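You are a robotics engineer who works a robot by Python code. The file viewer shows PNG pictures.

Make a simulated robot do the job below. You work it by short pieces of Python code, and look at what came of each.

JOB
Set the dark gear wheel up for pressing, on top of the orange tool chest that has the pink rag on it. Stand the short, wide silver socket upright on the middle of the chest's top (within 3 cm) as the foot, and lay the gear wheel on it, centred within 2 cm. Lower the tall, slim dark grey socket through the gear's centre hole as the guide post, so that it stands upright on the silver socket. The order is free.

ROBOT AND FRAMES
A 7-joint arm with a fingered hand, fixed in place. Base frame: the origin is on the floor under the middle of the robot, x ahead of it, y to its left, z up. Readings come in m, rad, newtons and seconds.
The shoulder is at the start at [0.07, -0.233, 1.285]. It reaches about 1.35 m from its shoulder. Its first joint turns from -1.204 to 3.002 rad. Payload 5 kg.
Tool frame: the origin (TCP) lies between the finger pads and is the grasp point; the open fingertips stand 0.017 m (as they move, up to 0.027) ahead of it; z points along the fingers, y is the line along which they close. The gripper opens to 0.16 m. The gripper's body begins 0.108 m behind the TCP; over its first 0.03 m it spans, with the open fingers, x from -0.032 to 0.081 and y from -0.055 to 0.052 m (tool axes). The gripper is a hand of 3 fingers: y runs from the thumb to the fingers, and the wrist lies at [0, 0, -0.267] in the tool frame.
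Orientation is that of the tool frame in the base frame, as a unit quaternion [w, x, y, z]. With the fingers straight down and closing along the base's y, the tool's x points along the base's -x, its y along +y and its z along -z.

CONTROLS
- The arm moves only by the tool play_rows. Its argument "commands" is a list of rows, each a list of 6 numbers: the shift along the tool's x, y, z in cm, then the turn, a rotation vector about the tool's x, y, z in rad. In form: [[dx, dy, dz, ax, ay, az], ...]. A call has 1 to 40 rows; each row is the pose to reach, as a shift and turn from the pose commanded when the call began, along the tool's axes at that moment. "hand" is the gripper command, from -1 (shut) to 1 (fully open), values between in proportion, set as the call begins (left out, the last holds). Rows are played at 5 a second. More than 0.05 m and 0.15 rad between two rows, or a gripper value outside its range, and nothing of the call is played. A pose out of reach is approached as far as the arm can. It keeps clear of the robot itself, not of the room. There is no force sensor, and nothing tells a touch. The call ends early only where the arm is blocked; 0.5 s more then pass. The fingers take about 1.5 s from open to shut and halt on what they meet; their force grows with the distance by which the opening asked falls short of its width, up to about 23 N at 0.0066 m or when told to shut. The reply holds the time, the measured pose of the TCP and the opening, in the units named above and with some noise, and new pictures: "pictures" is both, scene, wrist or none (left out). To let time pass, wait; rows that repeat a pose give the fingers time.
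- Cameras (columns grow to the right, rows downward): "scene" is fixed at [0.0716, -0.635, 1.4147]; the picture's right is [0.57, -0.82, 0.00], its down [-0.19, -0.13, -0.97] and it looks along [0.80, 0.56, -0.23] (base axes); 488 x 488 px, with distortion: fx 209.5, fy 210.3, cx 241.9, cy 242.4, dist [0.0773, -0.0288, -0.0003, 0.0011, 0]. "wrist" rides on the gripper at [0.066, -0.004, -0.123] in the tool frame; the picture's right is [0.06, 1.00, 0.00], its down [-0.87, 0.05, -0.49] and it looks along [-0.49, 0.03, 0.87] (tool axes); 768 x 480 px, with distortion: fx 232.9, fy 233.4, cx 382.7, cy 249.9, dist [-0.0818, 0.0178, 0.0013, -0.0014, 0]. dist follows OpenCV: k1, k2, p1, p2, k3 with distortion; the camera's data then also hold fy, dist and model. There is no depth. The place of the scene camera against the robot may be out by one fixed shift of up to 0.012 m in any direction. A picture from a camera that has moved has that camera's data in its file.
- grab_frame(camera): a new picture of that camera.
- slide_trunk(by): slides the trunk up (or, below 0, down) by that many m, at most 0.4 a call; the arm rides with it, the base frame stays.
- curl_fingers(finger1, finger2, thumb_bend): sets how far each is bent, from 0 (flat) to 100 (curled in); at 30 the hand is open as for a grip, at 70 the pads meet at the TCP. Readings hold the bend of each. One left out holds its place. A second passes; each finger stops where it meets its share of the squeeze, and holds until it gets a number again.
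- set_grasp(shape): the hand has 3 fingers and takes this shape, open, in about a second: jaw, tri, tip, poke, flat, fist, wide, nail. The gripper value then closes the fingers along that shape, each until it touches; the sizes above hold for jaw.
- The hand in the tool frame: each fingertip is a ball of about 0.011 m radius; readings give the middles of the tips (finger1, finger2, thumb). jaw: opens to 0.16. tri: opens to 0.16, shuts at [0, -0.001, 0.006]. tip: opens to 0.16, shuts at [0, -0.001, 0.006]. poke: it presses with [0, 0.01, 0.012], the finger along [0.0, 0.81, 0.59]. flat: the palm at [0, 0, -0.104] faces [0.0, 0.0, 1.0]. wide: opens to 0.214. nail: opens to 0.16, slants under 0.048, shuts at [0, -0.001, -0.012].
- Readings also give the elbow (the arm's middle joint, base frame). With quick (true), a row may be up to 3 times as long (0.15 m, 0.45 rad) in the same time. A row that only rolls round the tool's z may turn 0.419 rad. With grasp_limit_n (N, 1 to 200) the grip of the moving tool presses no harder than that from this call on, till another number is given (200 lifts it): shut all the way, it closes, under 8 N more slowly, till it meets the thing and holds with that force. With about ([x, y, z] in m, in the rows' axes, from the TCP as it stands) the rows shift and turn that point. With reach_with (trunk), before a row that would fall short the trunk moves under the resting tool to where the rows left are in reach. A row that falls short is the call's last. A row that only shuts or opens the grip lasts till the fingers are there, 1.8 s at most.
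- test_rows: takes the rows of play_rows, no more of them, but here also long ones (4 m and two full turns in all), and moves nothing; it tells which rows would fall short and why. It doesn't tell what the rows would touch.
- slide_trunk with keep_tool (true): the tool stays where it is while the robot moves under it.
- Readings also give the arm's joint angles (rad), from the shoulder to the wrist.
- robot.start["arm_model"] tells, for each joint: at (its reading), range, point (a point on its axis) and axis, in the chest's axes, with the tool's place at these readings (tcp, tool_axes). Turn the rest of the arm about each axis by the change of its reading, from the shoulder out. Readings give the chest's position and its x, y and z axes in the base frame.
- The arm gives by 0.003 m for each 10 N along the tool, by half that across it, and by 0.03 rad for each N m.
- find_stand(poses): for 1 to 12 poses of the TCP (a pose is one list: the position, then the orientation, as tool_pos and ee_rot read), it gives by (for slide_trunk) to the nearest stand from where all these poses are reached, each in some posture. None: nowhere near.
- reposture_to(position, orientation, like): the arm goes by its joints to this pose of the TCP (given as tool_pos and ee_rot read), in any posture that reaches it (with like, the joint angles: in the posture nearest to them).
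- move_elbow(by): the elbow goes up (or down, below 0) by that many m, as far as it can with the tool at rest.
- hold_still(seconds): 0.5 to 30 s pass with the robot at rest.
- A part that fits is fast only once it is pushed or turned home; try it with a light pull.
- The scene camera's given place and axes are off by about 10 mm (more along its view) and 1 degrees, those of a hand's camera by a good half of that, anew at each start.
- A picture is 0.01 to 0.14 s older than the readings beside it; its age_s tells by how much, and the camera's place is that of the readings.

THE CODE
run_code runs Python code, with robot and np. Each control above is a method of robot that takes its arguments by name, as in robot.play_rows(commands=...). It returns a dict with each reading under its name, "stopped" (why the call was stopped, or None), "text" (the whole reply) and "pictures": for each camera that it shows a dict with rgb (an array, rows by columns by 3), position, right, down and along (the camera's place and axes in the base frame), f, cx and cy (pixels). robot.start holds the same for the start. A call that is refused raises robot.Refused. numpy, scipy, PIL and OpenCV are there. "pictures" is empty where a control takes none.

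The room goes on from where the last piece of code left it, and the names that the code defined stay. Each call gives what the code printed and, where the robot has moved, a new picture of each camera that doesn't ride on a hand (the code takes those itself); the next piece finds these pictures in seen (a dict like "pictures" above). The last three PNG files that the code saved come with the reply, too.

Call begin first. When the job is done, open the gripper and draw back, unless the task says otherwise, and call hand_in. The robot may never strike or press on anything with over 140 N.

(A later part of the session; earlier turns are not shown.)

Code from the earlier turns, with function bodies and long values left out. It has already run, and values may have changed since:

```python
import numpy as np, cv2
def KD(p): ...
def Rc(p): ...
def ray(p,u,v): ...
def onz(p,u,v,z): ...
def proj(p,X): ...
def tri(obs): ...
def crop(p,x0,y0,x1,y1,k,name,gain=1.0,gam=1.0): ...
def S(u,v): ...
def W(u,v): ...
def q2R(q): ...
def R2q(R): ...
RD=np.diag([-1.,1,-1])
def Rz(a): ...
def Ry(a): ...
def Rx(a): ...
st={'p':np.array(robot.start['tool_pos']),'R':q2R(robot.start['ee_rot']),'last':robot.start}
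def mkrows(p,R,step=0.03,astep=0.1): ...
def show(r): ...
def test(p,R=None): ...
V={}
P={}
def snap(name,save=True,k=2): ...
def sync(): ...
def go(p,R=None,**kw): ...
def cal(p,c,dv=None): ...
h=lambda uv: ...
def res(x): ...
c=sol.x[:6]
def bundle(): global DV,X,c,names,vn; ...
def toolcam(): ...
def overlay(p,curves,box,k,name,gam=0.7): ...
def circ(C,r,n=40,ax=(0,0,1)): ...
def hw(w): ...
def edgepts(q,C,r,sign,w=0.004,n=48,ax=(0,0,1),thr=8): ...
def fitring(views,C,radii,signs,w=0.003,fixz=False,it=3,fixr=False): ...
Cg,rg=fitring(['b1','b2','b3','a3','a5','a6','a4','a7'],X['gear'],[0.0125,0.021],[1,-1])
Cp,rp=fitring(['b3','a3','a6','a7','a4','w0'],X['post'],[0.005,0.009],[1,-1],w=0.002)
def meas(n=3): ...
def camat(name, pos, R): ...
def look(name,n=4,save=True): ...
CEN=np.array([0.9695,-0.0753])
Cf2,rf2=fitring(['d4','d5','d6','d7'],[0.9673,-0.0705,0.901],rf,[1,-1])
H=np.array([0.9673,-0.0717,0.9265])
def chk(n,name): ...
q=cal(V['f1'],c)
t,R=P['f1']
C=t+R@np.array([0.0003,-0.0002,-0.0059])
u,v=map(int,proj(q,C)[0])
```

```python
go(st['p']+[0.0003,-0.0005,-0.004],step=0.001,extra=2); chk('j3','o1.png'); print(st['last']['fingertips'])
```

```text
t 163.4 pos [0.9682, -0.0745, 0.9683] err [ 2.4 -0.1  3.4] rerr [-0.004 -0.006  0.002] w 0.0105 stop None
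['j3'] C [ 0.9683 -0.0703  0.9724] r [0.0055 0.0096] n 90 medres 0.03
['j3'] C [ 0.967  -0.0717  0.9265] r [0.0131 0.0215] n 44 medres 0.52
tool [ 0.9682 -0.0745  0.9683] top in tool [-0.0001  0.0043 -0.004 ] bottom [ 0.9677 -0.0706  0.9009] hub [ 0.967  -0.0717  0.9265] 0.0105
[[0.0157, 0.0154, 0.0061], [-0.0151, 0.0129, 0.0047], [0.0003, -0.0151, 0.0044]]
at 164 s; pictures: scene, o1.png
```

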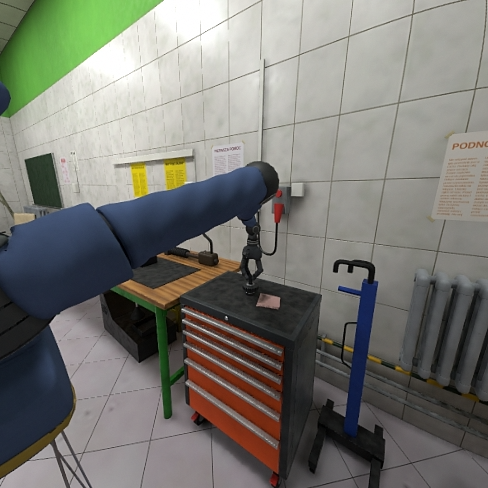

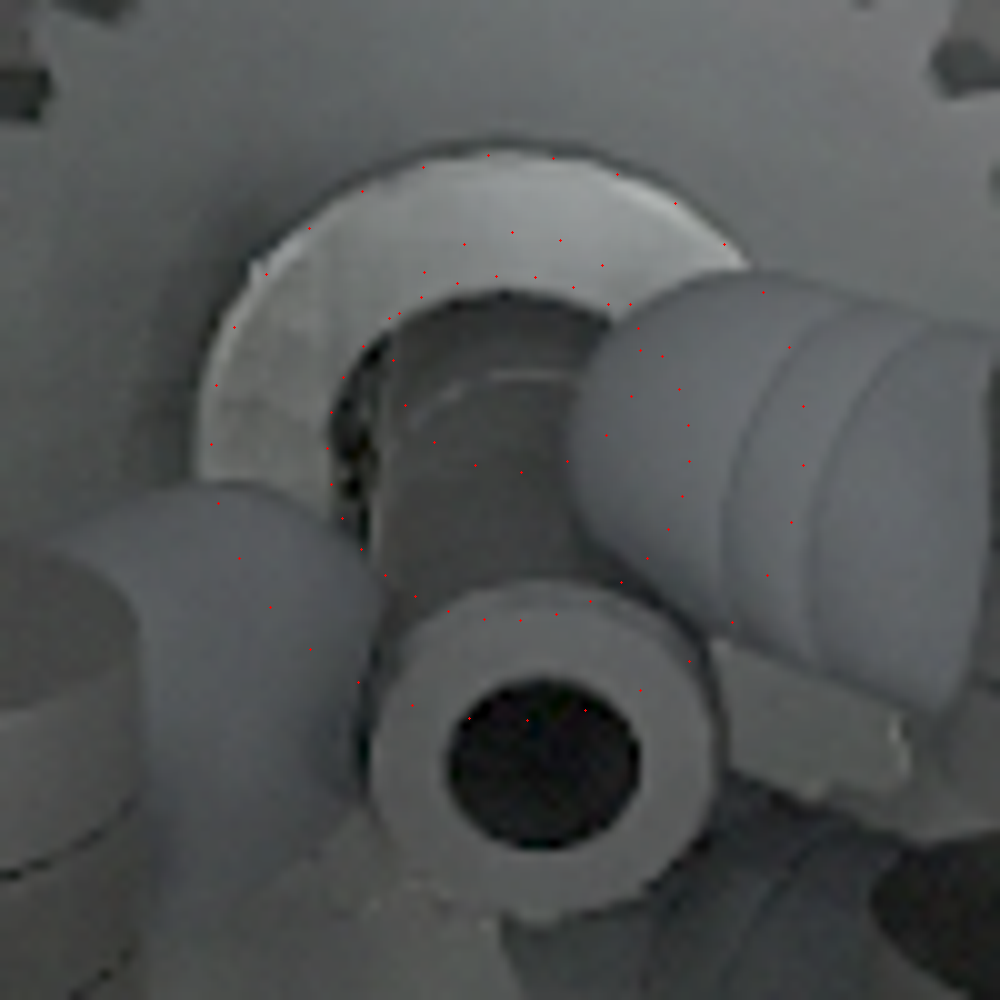

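```python
go(st['p']+[0,0,0.0025],step=0.001,extra=2); chk('j4','o1.png')
r=robot.play_rows(commands=[[0]*6]*5,hand=hw(0.025)); print(r['tool_pos'],r['grip_width'],r['fingertips'])
r=robot.play_rows(commands=[[0]*6]*5,hand=hw(0.06)); print(r['tool_pos'],r['grip_width'],r['fingertips'])
pm,Rm=look('k1',n=1)
Ck,_=fitring(['k1'],[0.9675,-0.0712,0.9724],rp,[1,-1],w=0.003,fixz=True)
crop(V['k1'],320,150,450,280,8,'o2.png',gam=0.55)
```

```text
t 164.8 pos [0.9683, -0.075, 0.9685] err [ 2.5 -0.6  1.1] rerr [-0.004 -0.006  0.002] w 0.0105 stop None
['j4'] C [ 0.9683 -0.0708  0.9726] r [0.0055 0.0097] n 90 medres 0.01
['j4'] C [ 0.9671 -0.0716  0.9265] r [0.0131 0.0215] n 50 medres 0.67
tool [ 0.9683 -0.075   0.9685] top in tool [ 0.      0.0043 -0.004 ] bottom [ 0.9678 -0.0711  0.9011] hub [ 0.9671 -0.0716  0.9265] 0.0105
[0.9672, -0.0757, 0.9655] 0.0234 [[0.0152, 0.0228, 0.0061], [-0.0149, 0.0238, 0.0078], [-0.0003, -0.0235, 0.0052]]
[0.9672, -0.0757, 0.9654] 0.0589 [[0.0149, 0.0406, 0.0075], [-0.0152, 0.041, 0.0073], [-0.0003, -0.0415, 0.0044]]
['k1'] C [ 0.9668 -0.071   0.9724] r [0.0055 0.0095] n 82 medres 0.02
at 169 s; pictures: scene, o1.png, k1.png, o2.png
```

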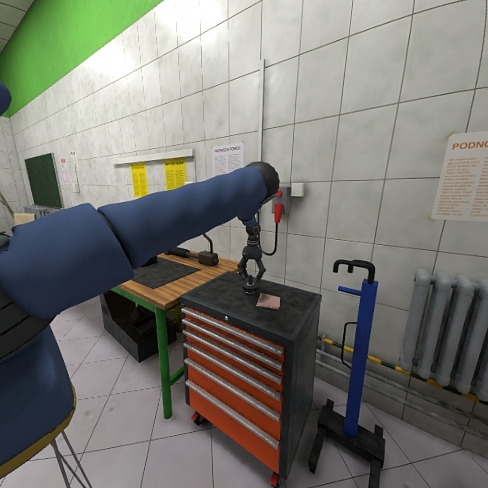

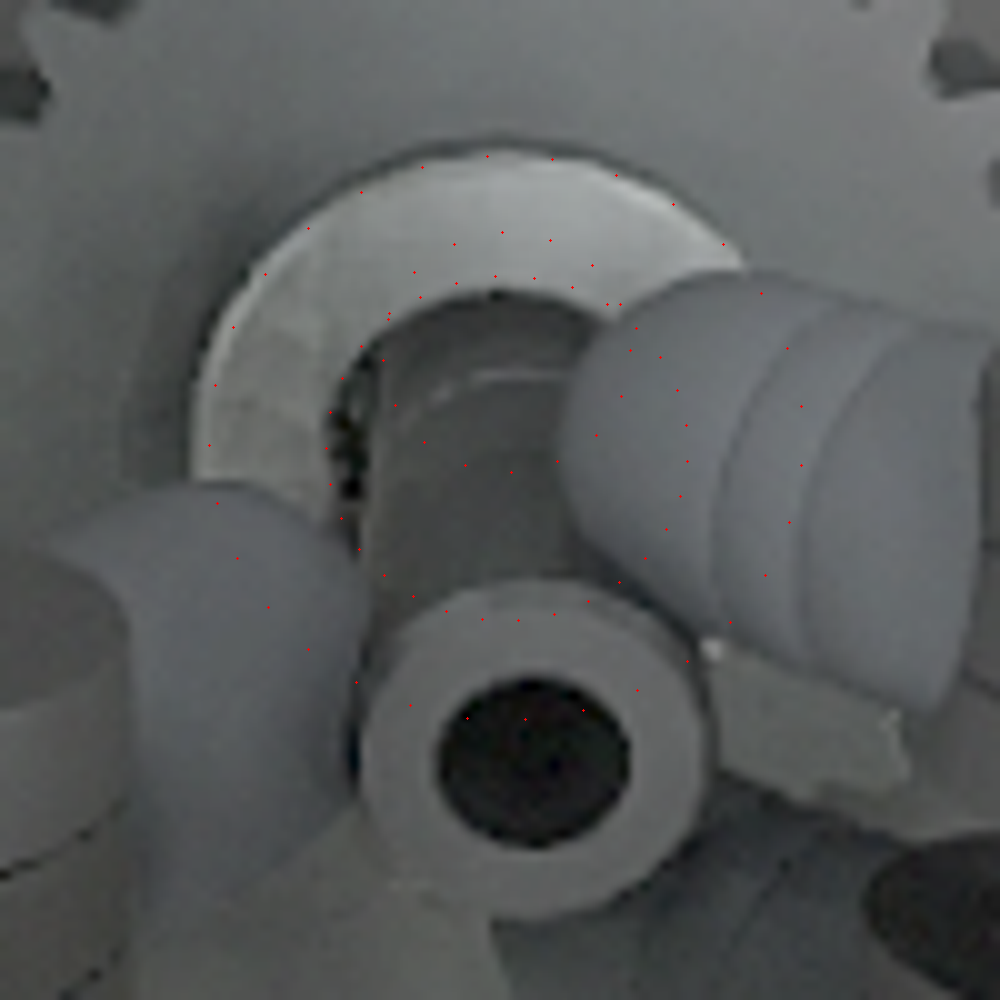

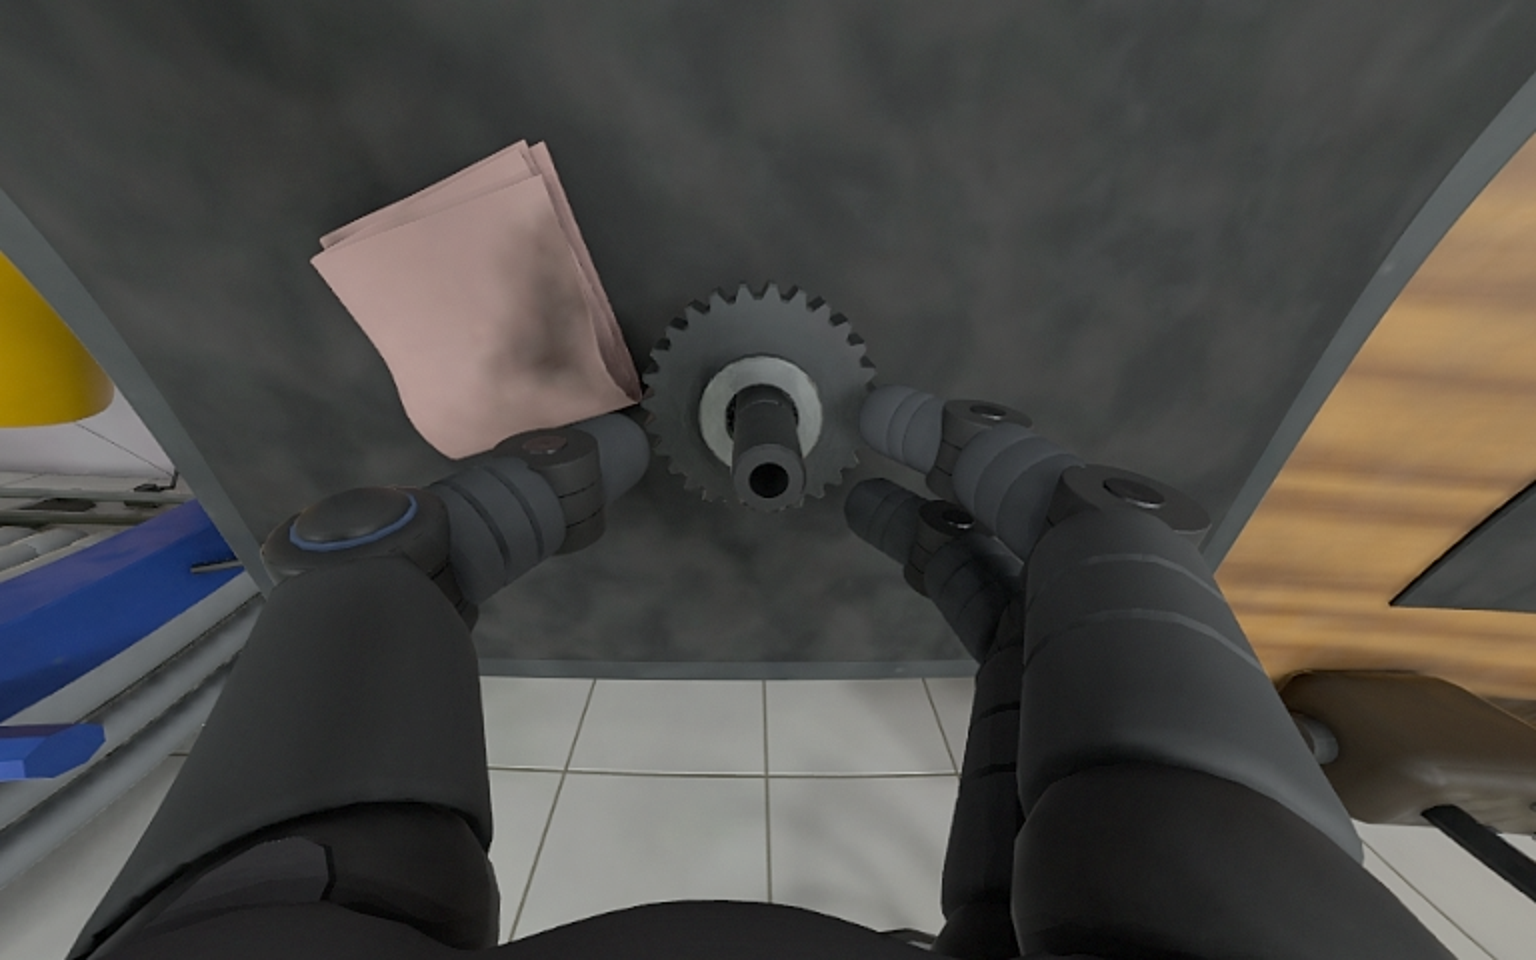

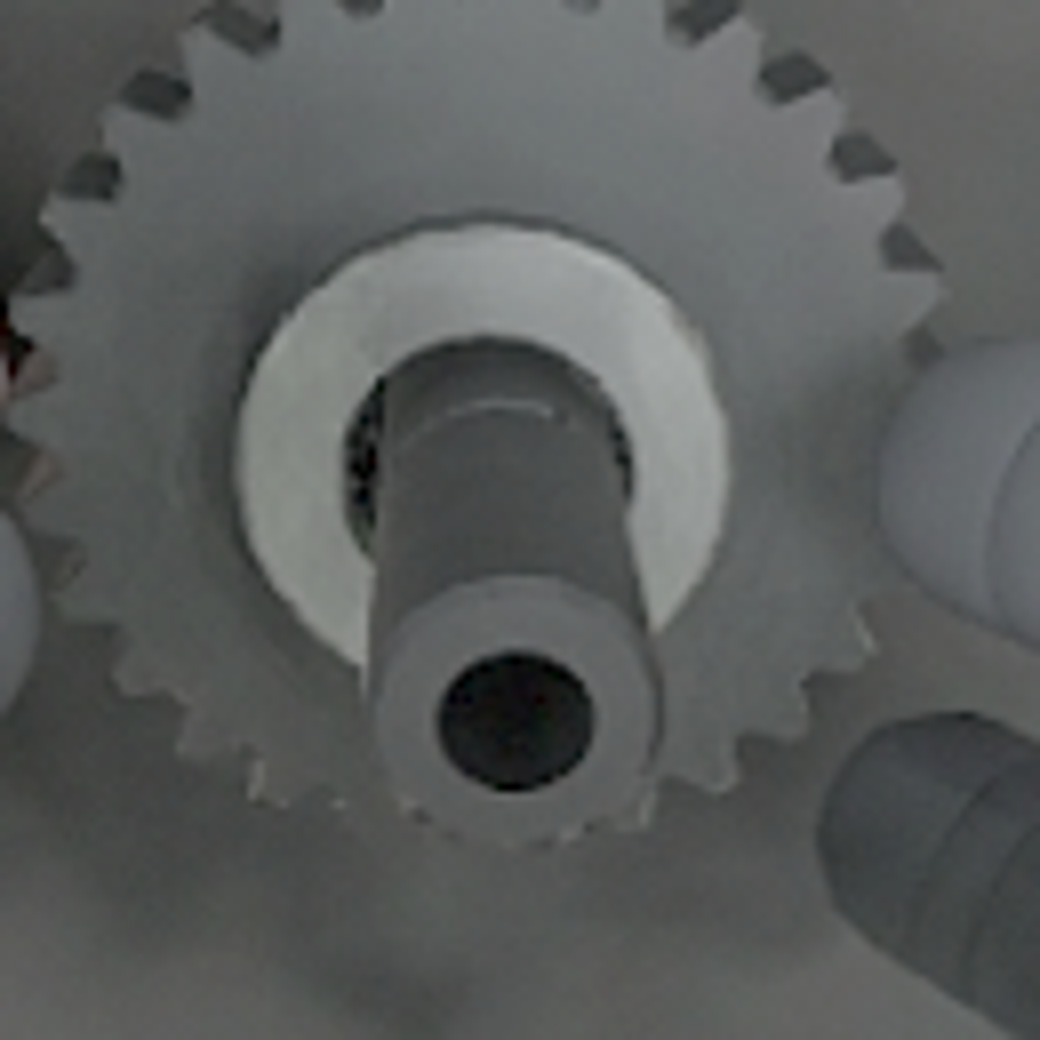

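```python
go(st['p']+[0,0,0.06],step=0.012)
go([1.015,-0.0714,1.04],RD,hand=1,extra=3); look('k2',n=1,save=False)
go([0.87,-0.0714,1.04],Ry(-20)@RD)
go([0.84,-0.0714,0.98],Ry(-45)@RD,extra=3); look('k3',n=1,save=False)
go([0.88,0.0,1.06],Ry(-20)@RD)
R4=Rz(-70)@Ry(-35)@RD
test([0.93,0.04,1.02],R4)
Ck2,_=fitring(['k1','k2','k3'],Ck,rp,[1,-1],w=0.002)
Hk,_=fitring(['k1','k2'],H,rg,[1,-1],w=0.002)
for n,nm in (('k2','o1.png'),('k3','o2.png')):
    q=cal(V[n],c); u,v=map(int,proj(q,Hk)[0])
    overlay(q,[proj(q,circ(Ck2,0.0095,16)),proj(q,circ([Ck2[0],Ck2[1],0.9265],0.0102,16)),proj(q,circ([0.9674,-0.0716,0.865],0.023,30))],(u-70,v-75,u+70,v+65),7,nm,gam=0.55)
# height of the small label on the slim socket before it was moved
qb=cal(V['b3'],c,DV['b3']); u,v=map(int,proj(qb,Cp)[0]); qh=cal(V['h3'],c); u2,v2=map(int,proj(qh,[0.863,0.2133,0.9365])[0])
print(tri([(qb,u-40+517/10-.5,v-60+280/10-.5),(qh,u2-70+789/9-.5,v2-80+413/9-.5),(cal(V['f1'],c),*h((1437,373)))]))
```

```text
t 170.7 pos [0.9679, -0.0754, 1.0273] err [ 2.1 -1.  -0.1] rerr [-0.004 -0.006  0.002] w 0.0591 stop None
t 172.7 pos [1.0174, -0.0727, 1.0381] err [ 2.4 -1.3 -1.9] rerr [0. 0. 0.] w 0.1599 stop None
t 175.2 pos [0.8744, -0.0714, 1.0395] err [ 4.4  0.  -0.5] rerr [ 0.001 -0.003 -0.004] w 0.1599 stop None
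t 177.6 pos [0.8424, -0.0708, 0.9793] err [ 2.4  0.6 -0.7] rerr [-0.002  0.001 -0.001] w 0.1599 stop None
t 179.4 pos [0.8808, -0.0015, 1.0601] err [ 0.8 -1.5  0.1] rerr [ 0.     0.003 -0.002] w 0.1599 stop None
every row is in reach
fingertips at the last pose, as now bent (base frame): [[1.015, 0.078, 1.005], [1.023, 0.056, 1.023], [0.847, 0.006, 1.015]]
['k1', 'k2', 'k3'] C [ 0.9669 -0.071   0.9722] r [0.0054 0.0096] n 177 medres 0.17
['k1', 'k2'] C [ 0.968  -0.0721  0.9235] r [0.0136 0.0221] n 168 medres 0.2
(array([0.8571, 0.224 , 0.8857]), [0.0031, 0.0026, 0.0056])
at 179 s; pictures: scene, o1.png, o2.png
```

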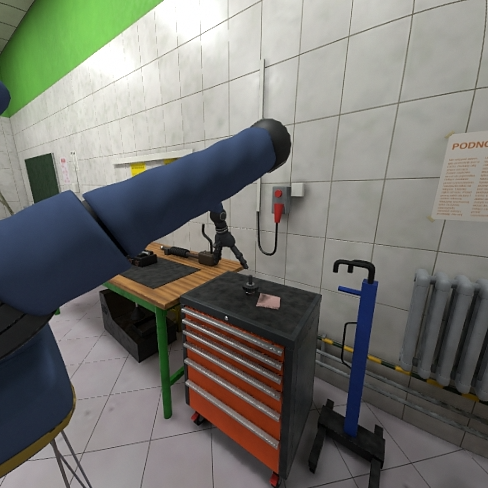

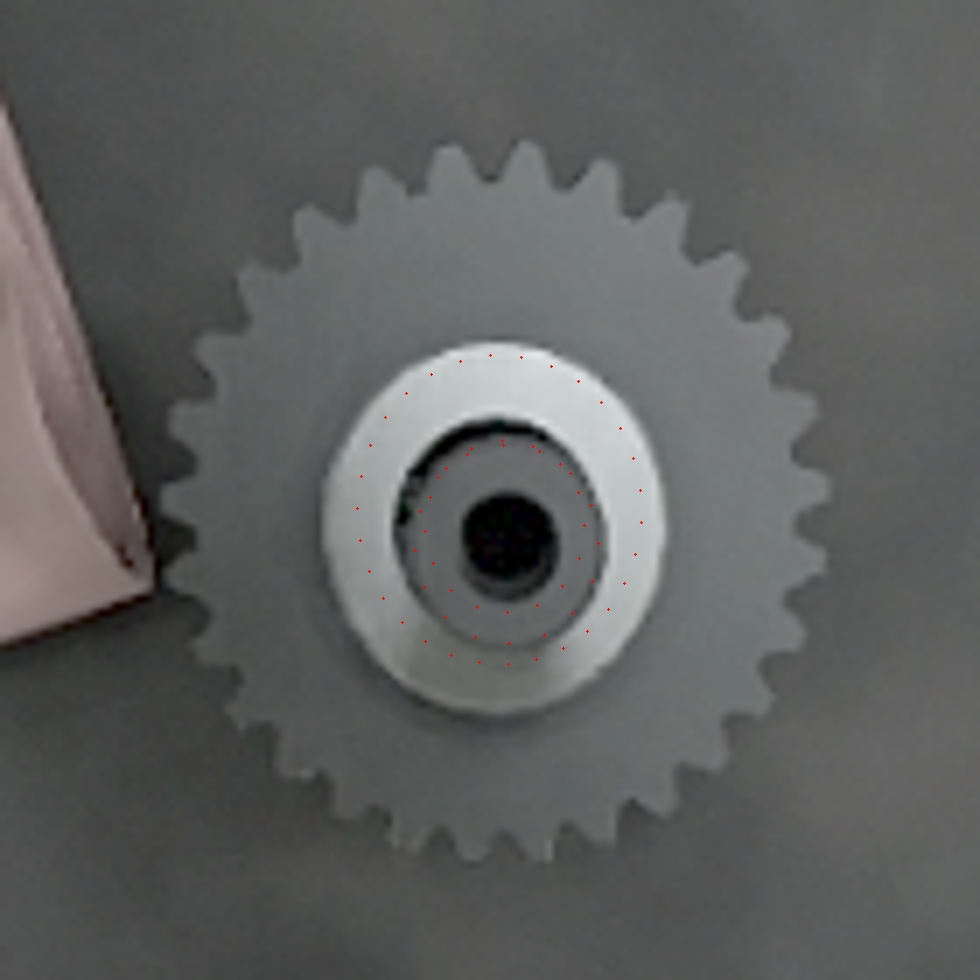

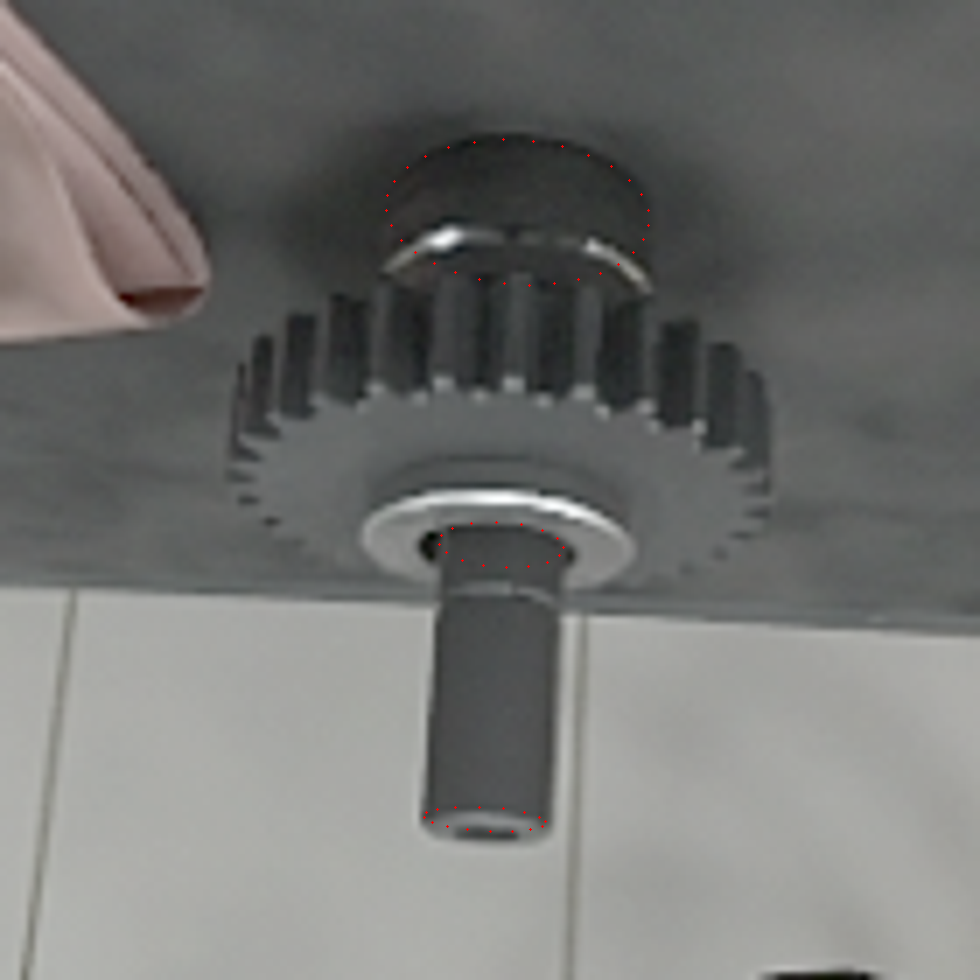

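```python
go([0.72,-0.06,1.2],RD,extra=2)
robot.hold_still(seconds=3)
look('z',n=1)
q=cal(V['z'],c)
print('post top px',proj(q,Ck2)*2,'chest middle',CEN,'foot',Cf2,'dist',np.linalg.norm(Cf2[:2]-CEN))
s2=robot.grab_frame(camera='scene')['pictures']['scene']; crop(s2,160,240,340,380,7,'s.png',gam=0.7)
print(st['last']['text'])
```

```text
t 181.8 pos [0.723, -0.0581, 1.1999] err [ 3.   1.9 -0.1] rerr [ 0.    -0.002 -0.006] w 0.1599 stop None
post top px [[732.6562 588.2524]] chest middle [ 0.9695 -0.0753] foot [ 0.9674 -0.0716  0.9017] dist 0.004247877007906034
clock: 185.1
tool_pos: [0.7229, -0.0579, 1.1999]
ee_rot: [0.001, 0.003, 1.0, 0.0]
grip_width: 0.1599
shape: jaw
bend: [30.0, 30.0, 27.0]
fingertips: [[0.015, 0.0907, 0.0075], [-0.0144, 0.0908, 0.0064], [0.0003, -0.0916, 0.0043]]
joint angles: [2.332, 0.38, -2.07, 1.819, -1.225, 0.627, 1.374]
elbow: [0.4716, -0.4137, 1.6404]
joints allow a turn about the tool's z of: [1.571, -4.538]
trunk travel left (down, up): [-0.675, 0.265]
chest position: [0.0061, -0.0036, 1.2854]
chest axes: [[1.0, 0.0, -0.0044], [0.0, 1.0, 0.0028], [0.0044, -0.0028, 1.0]]
at 185 s; pictures: scene, z.png, s.png
```

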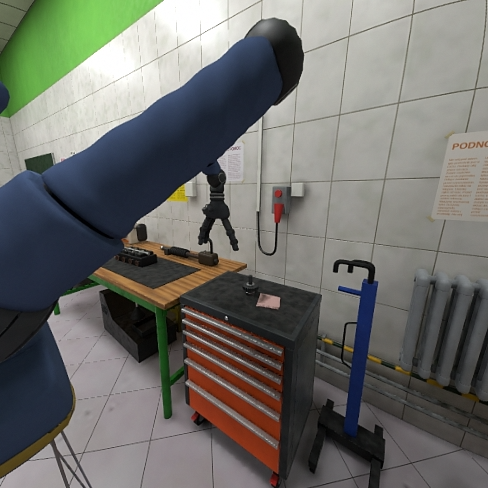

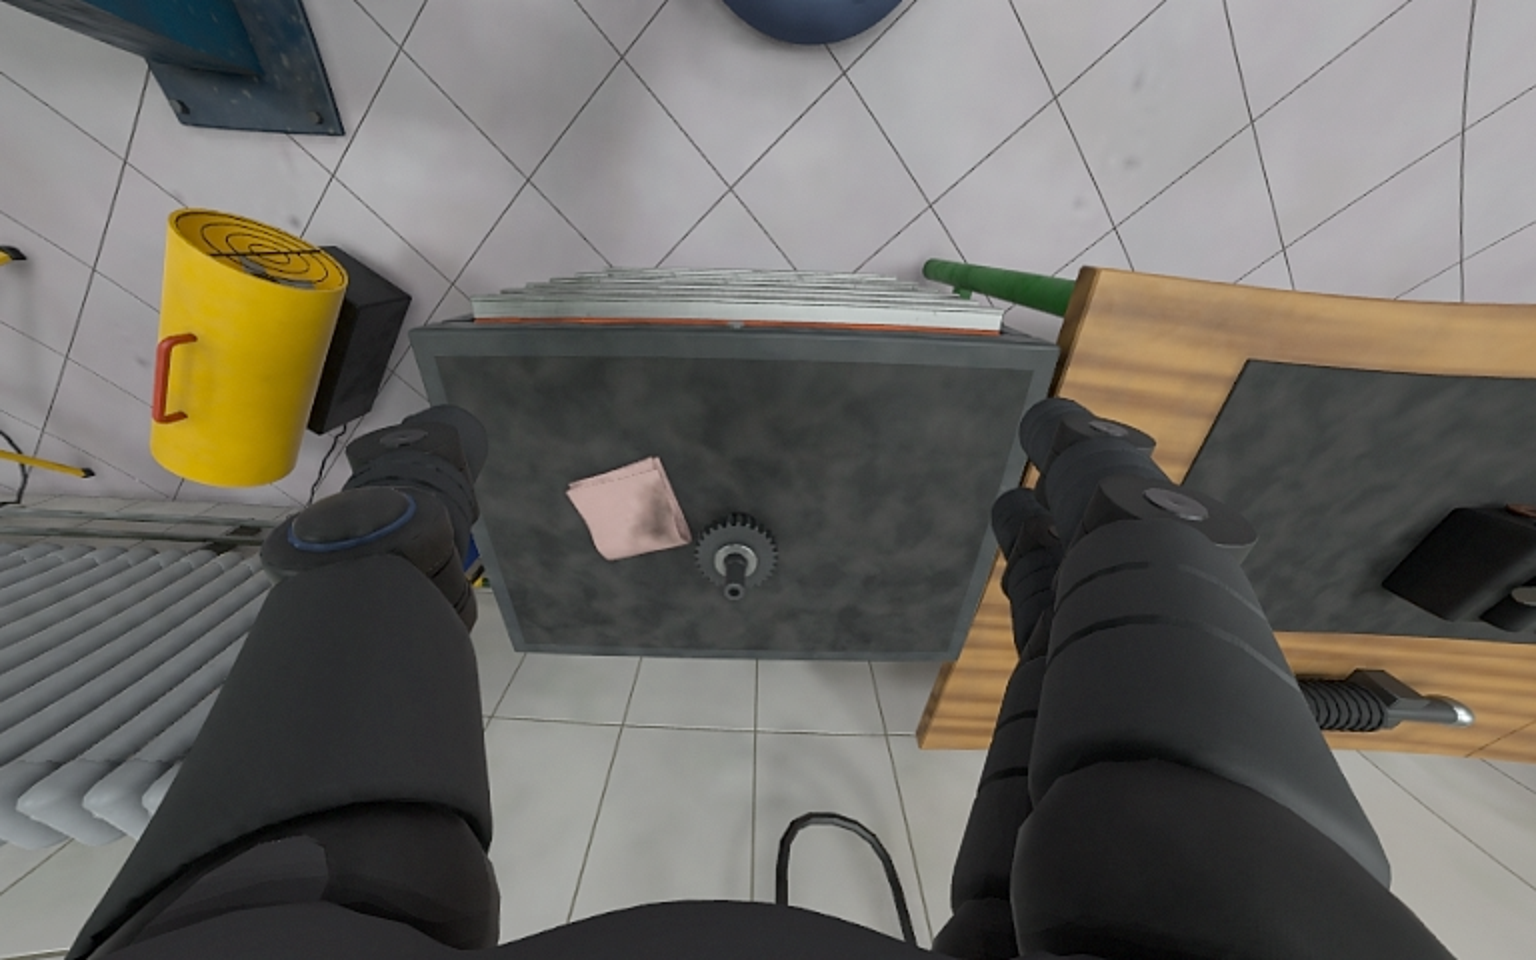

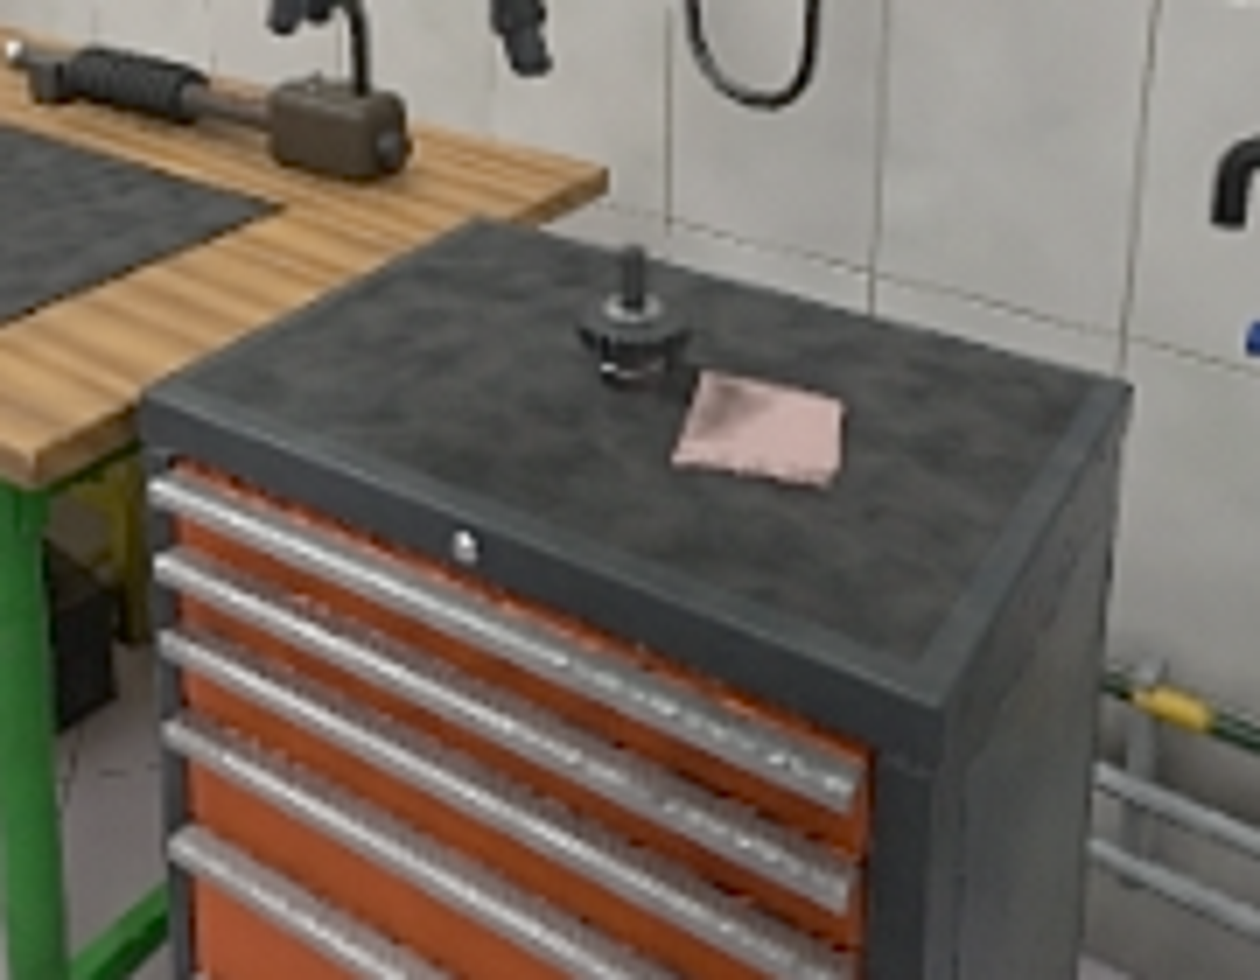

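Request:
hand_in()

```text
Handed in.
```

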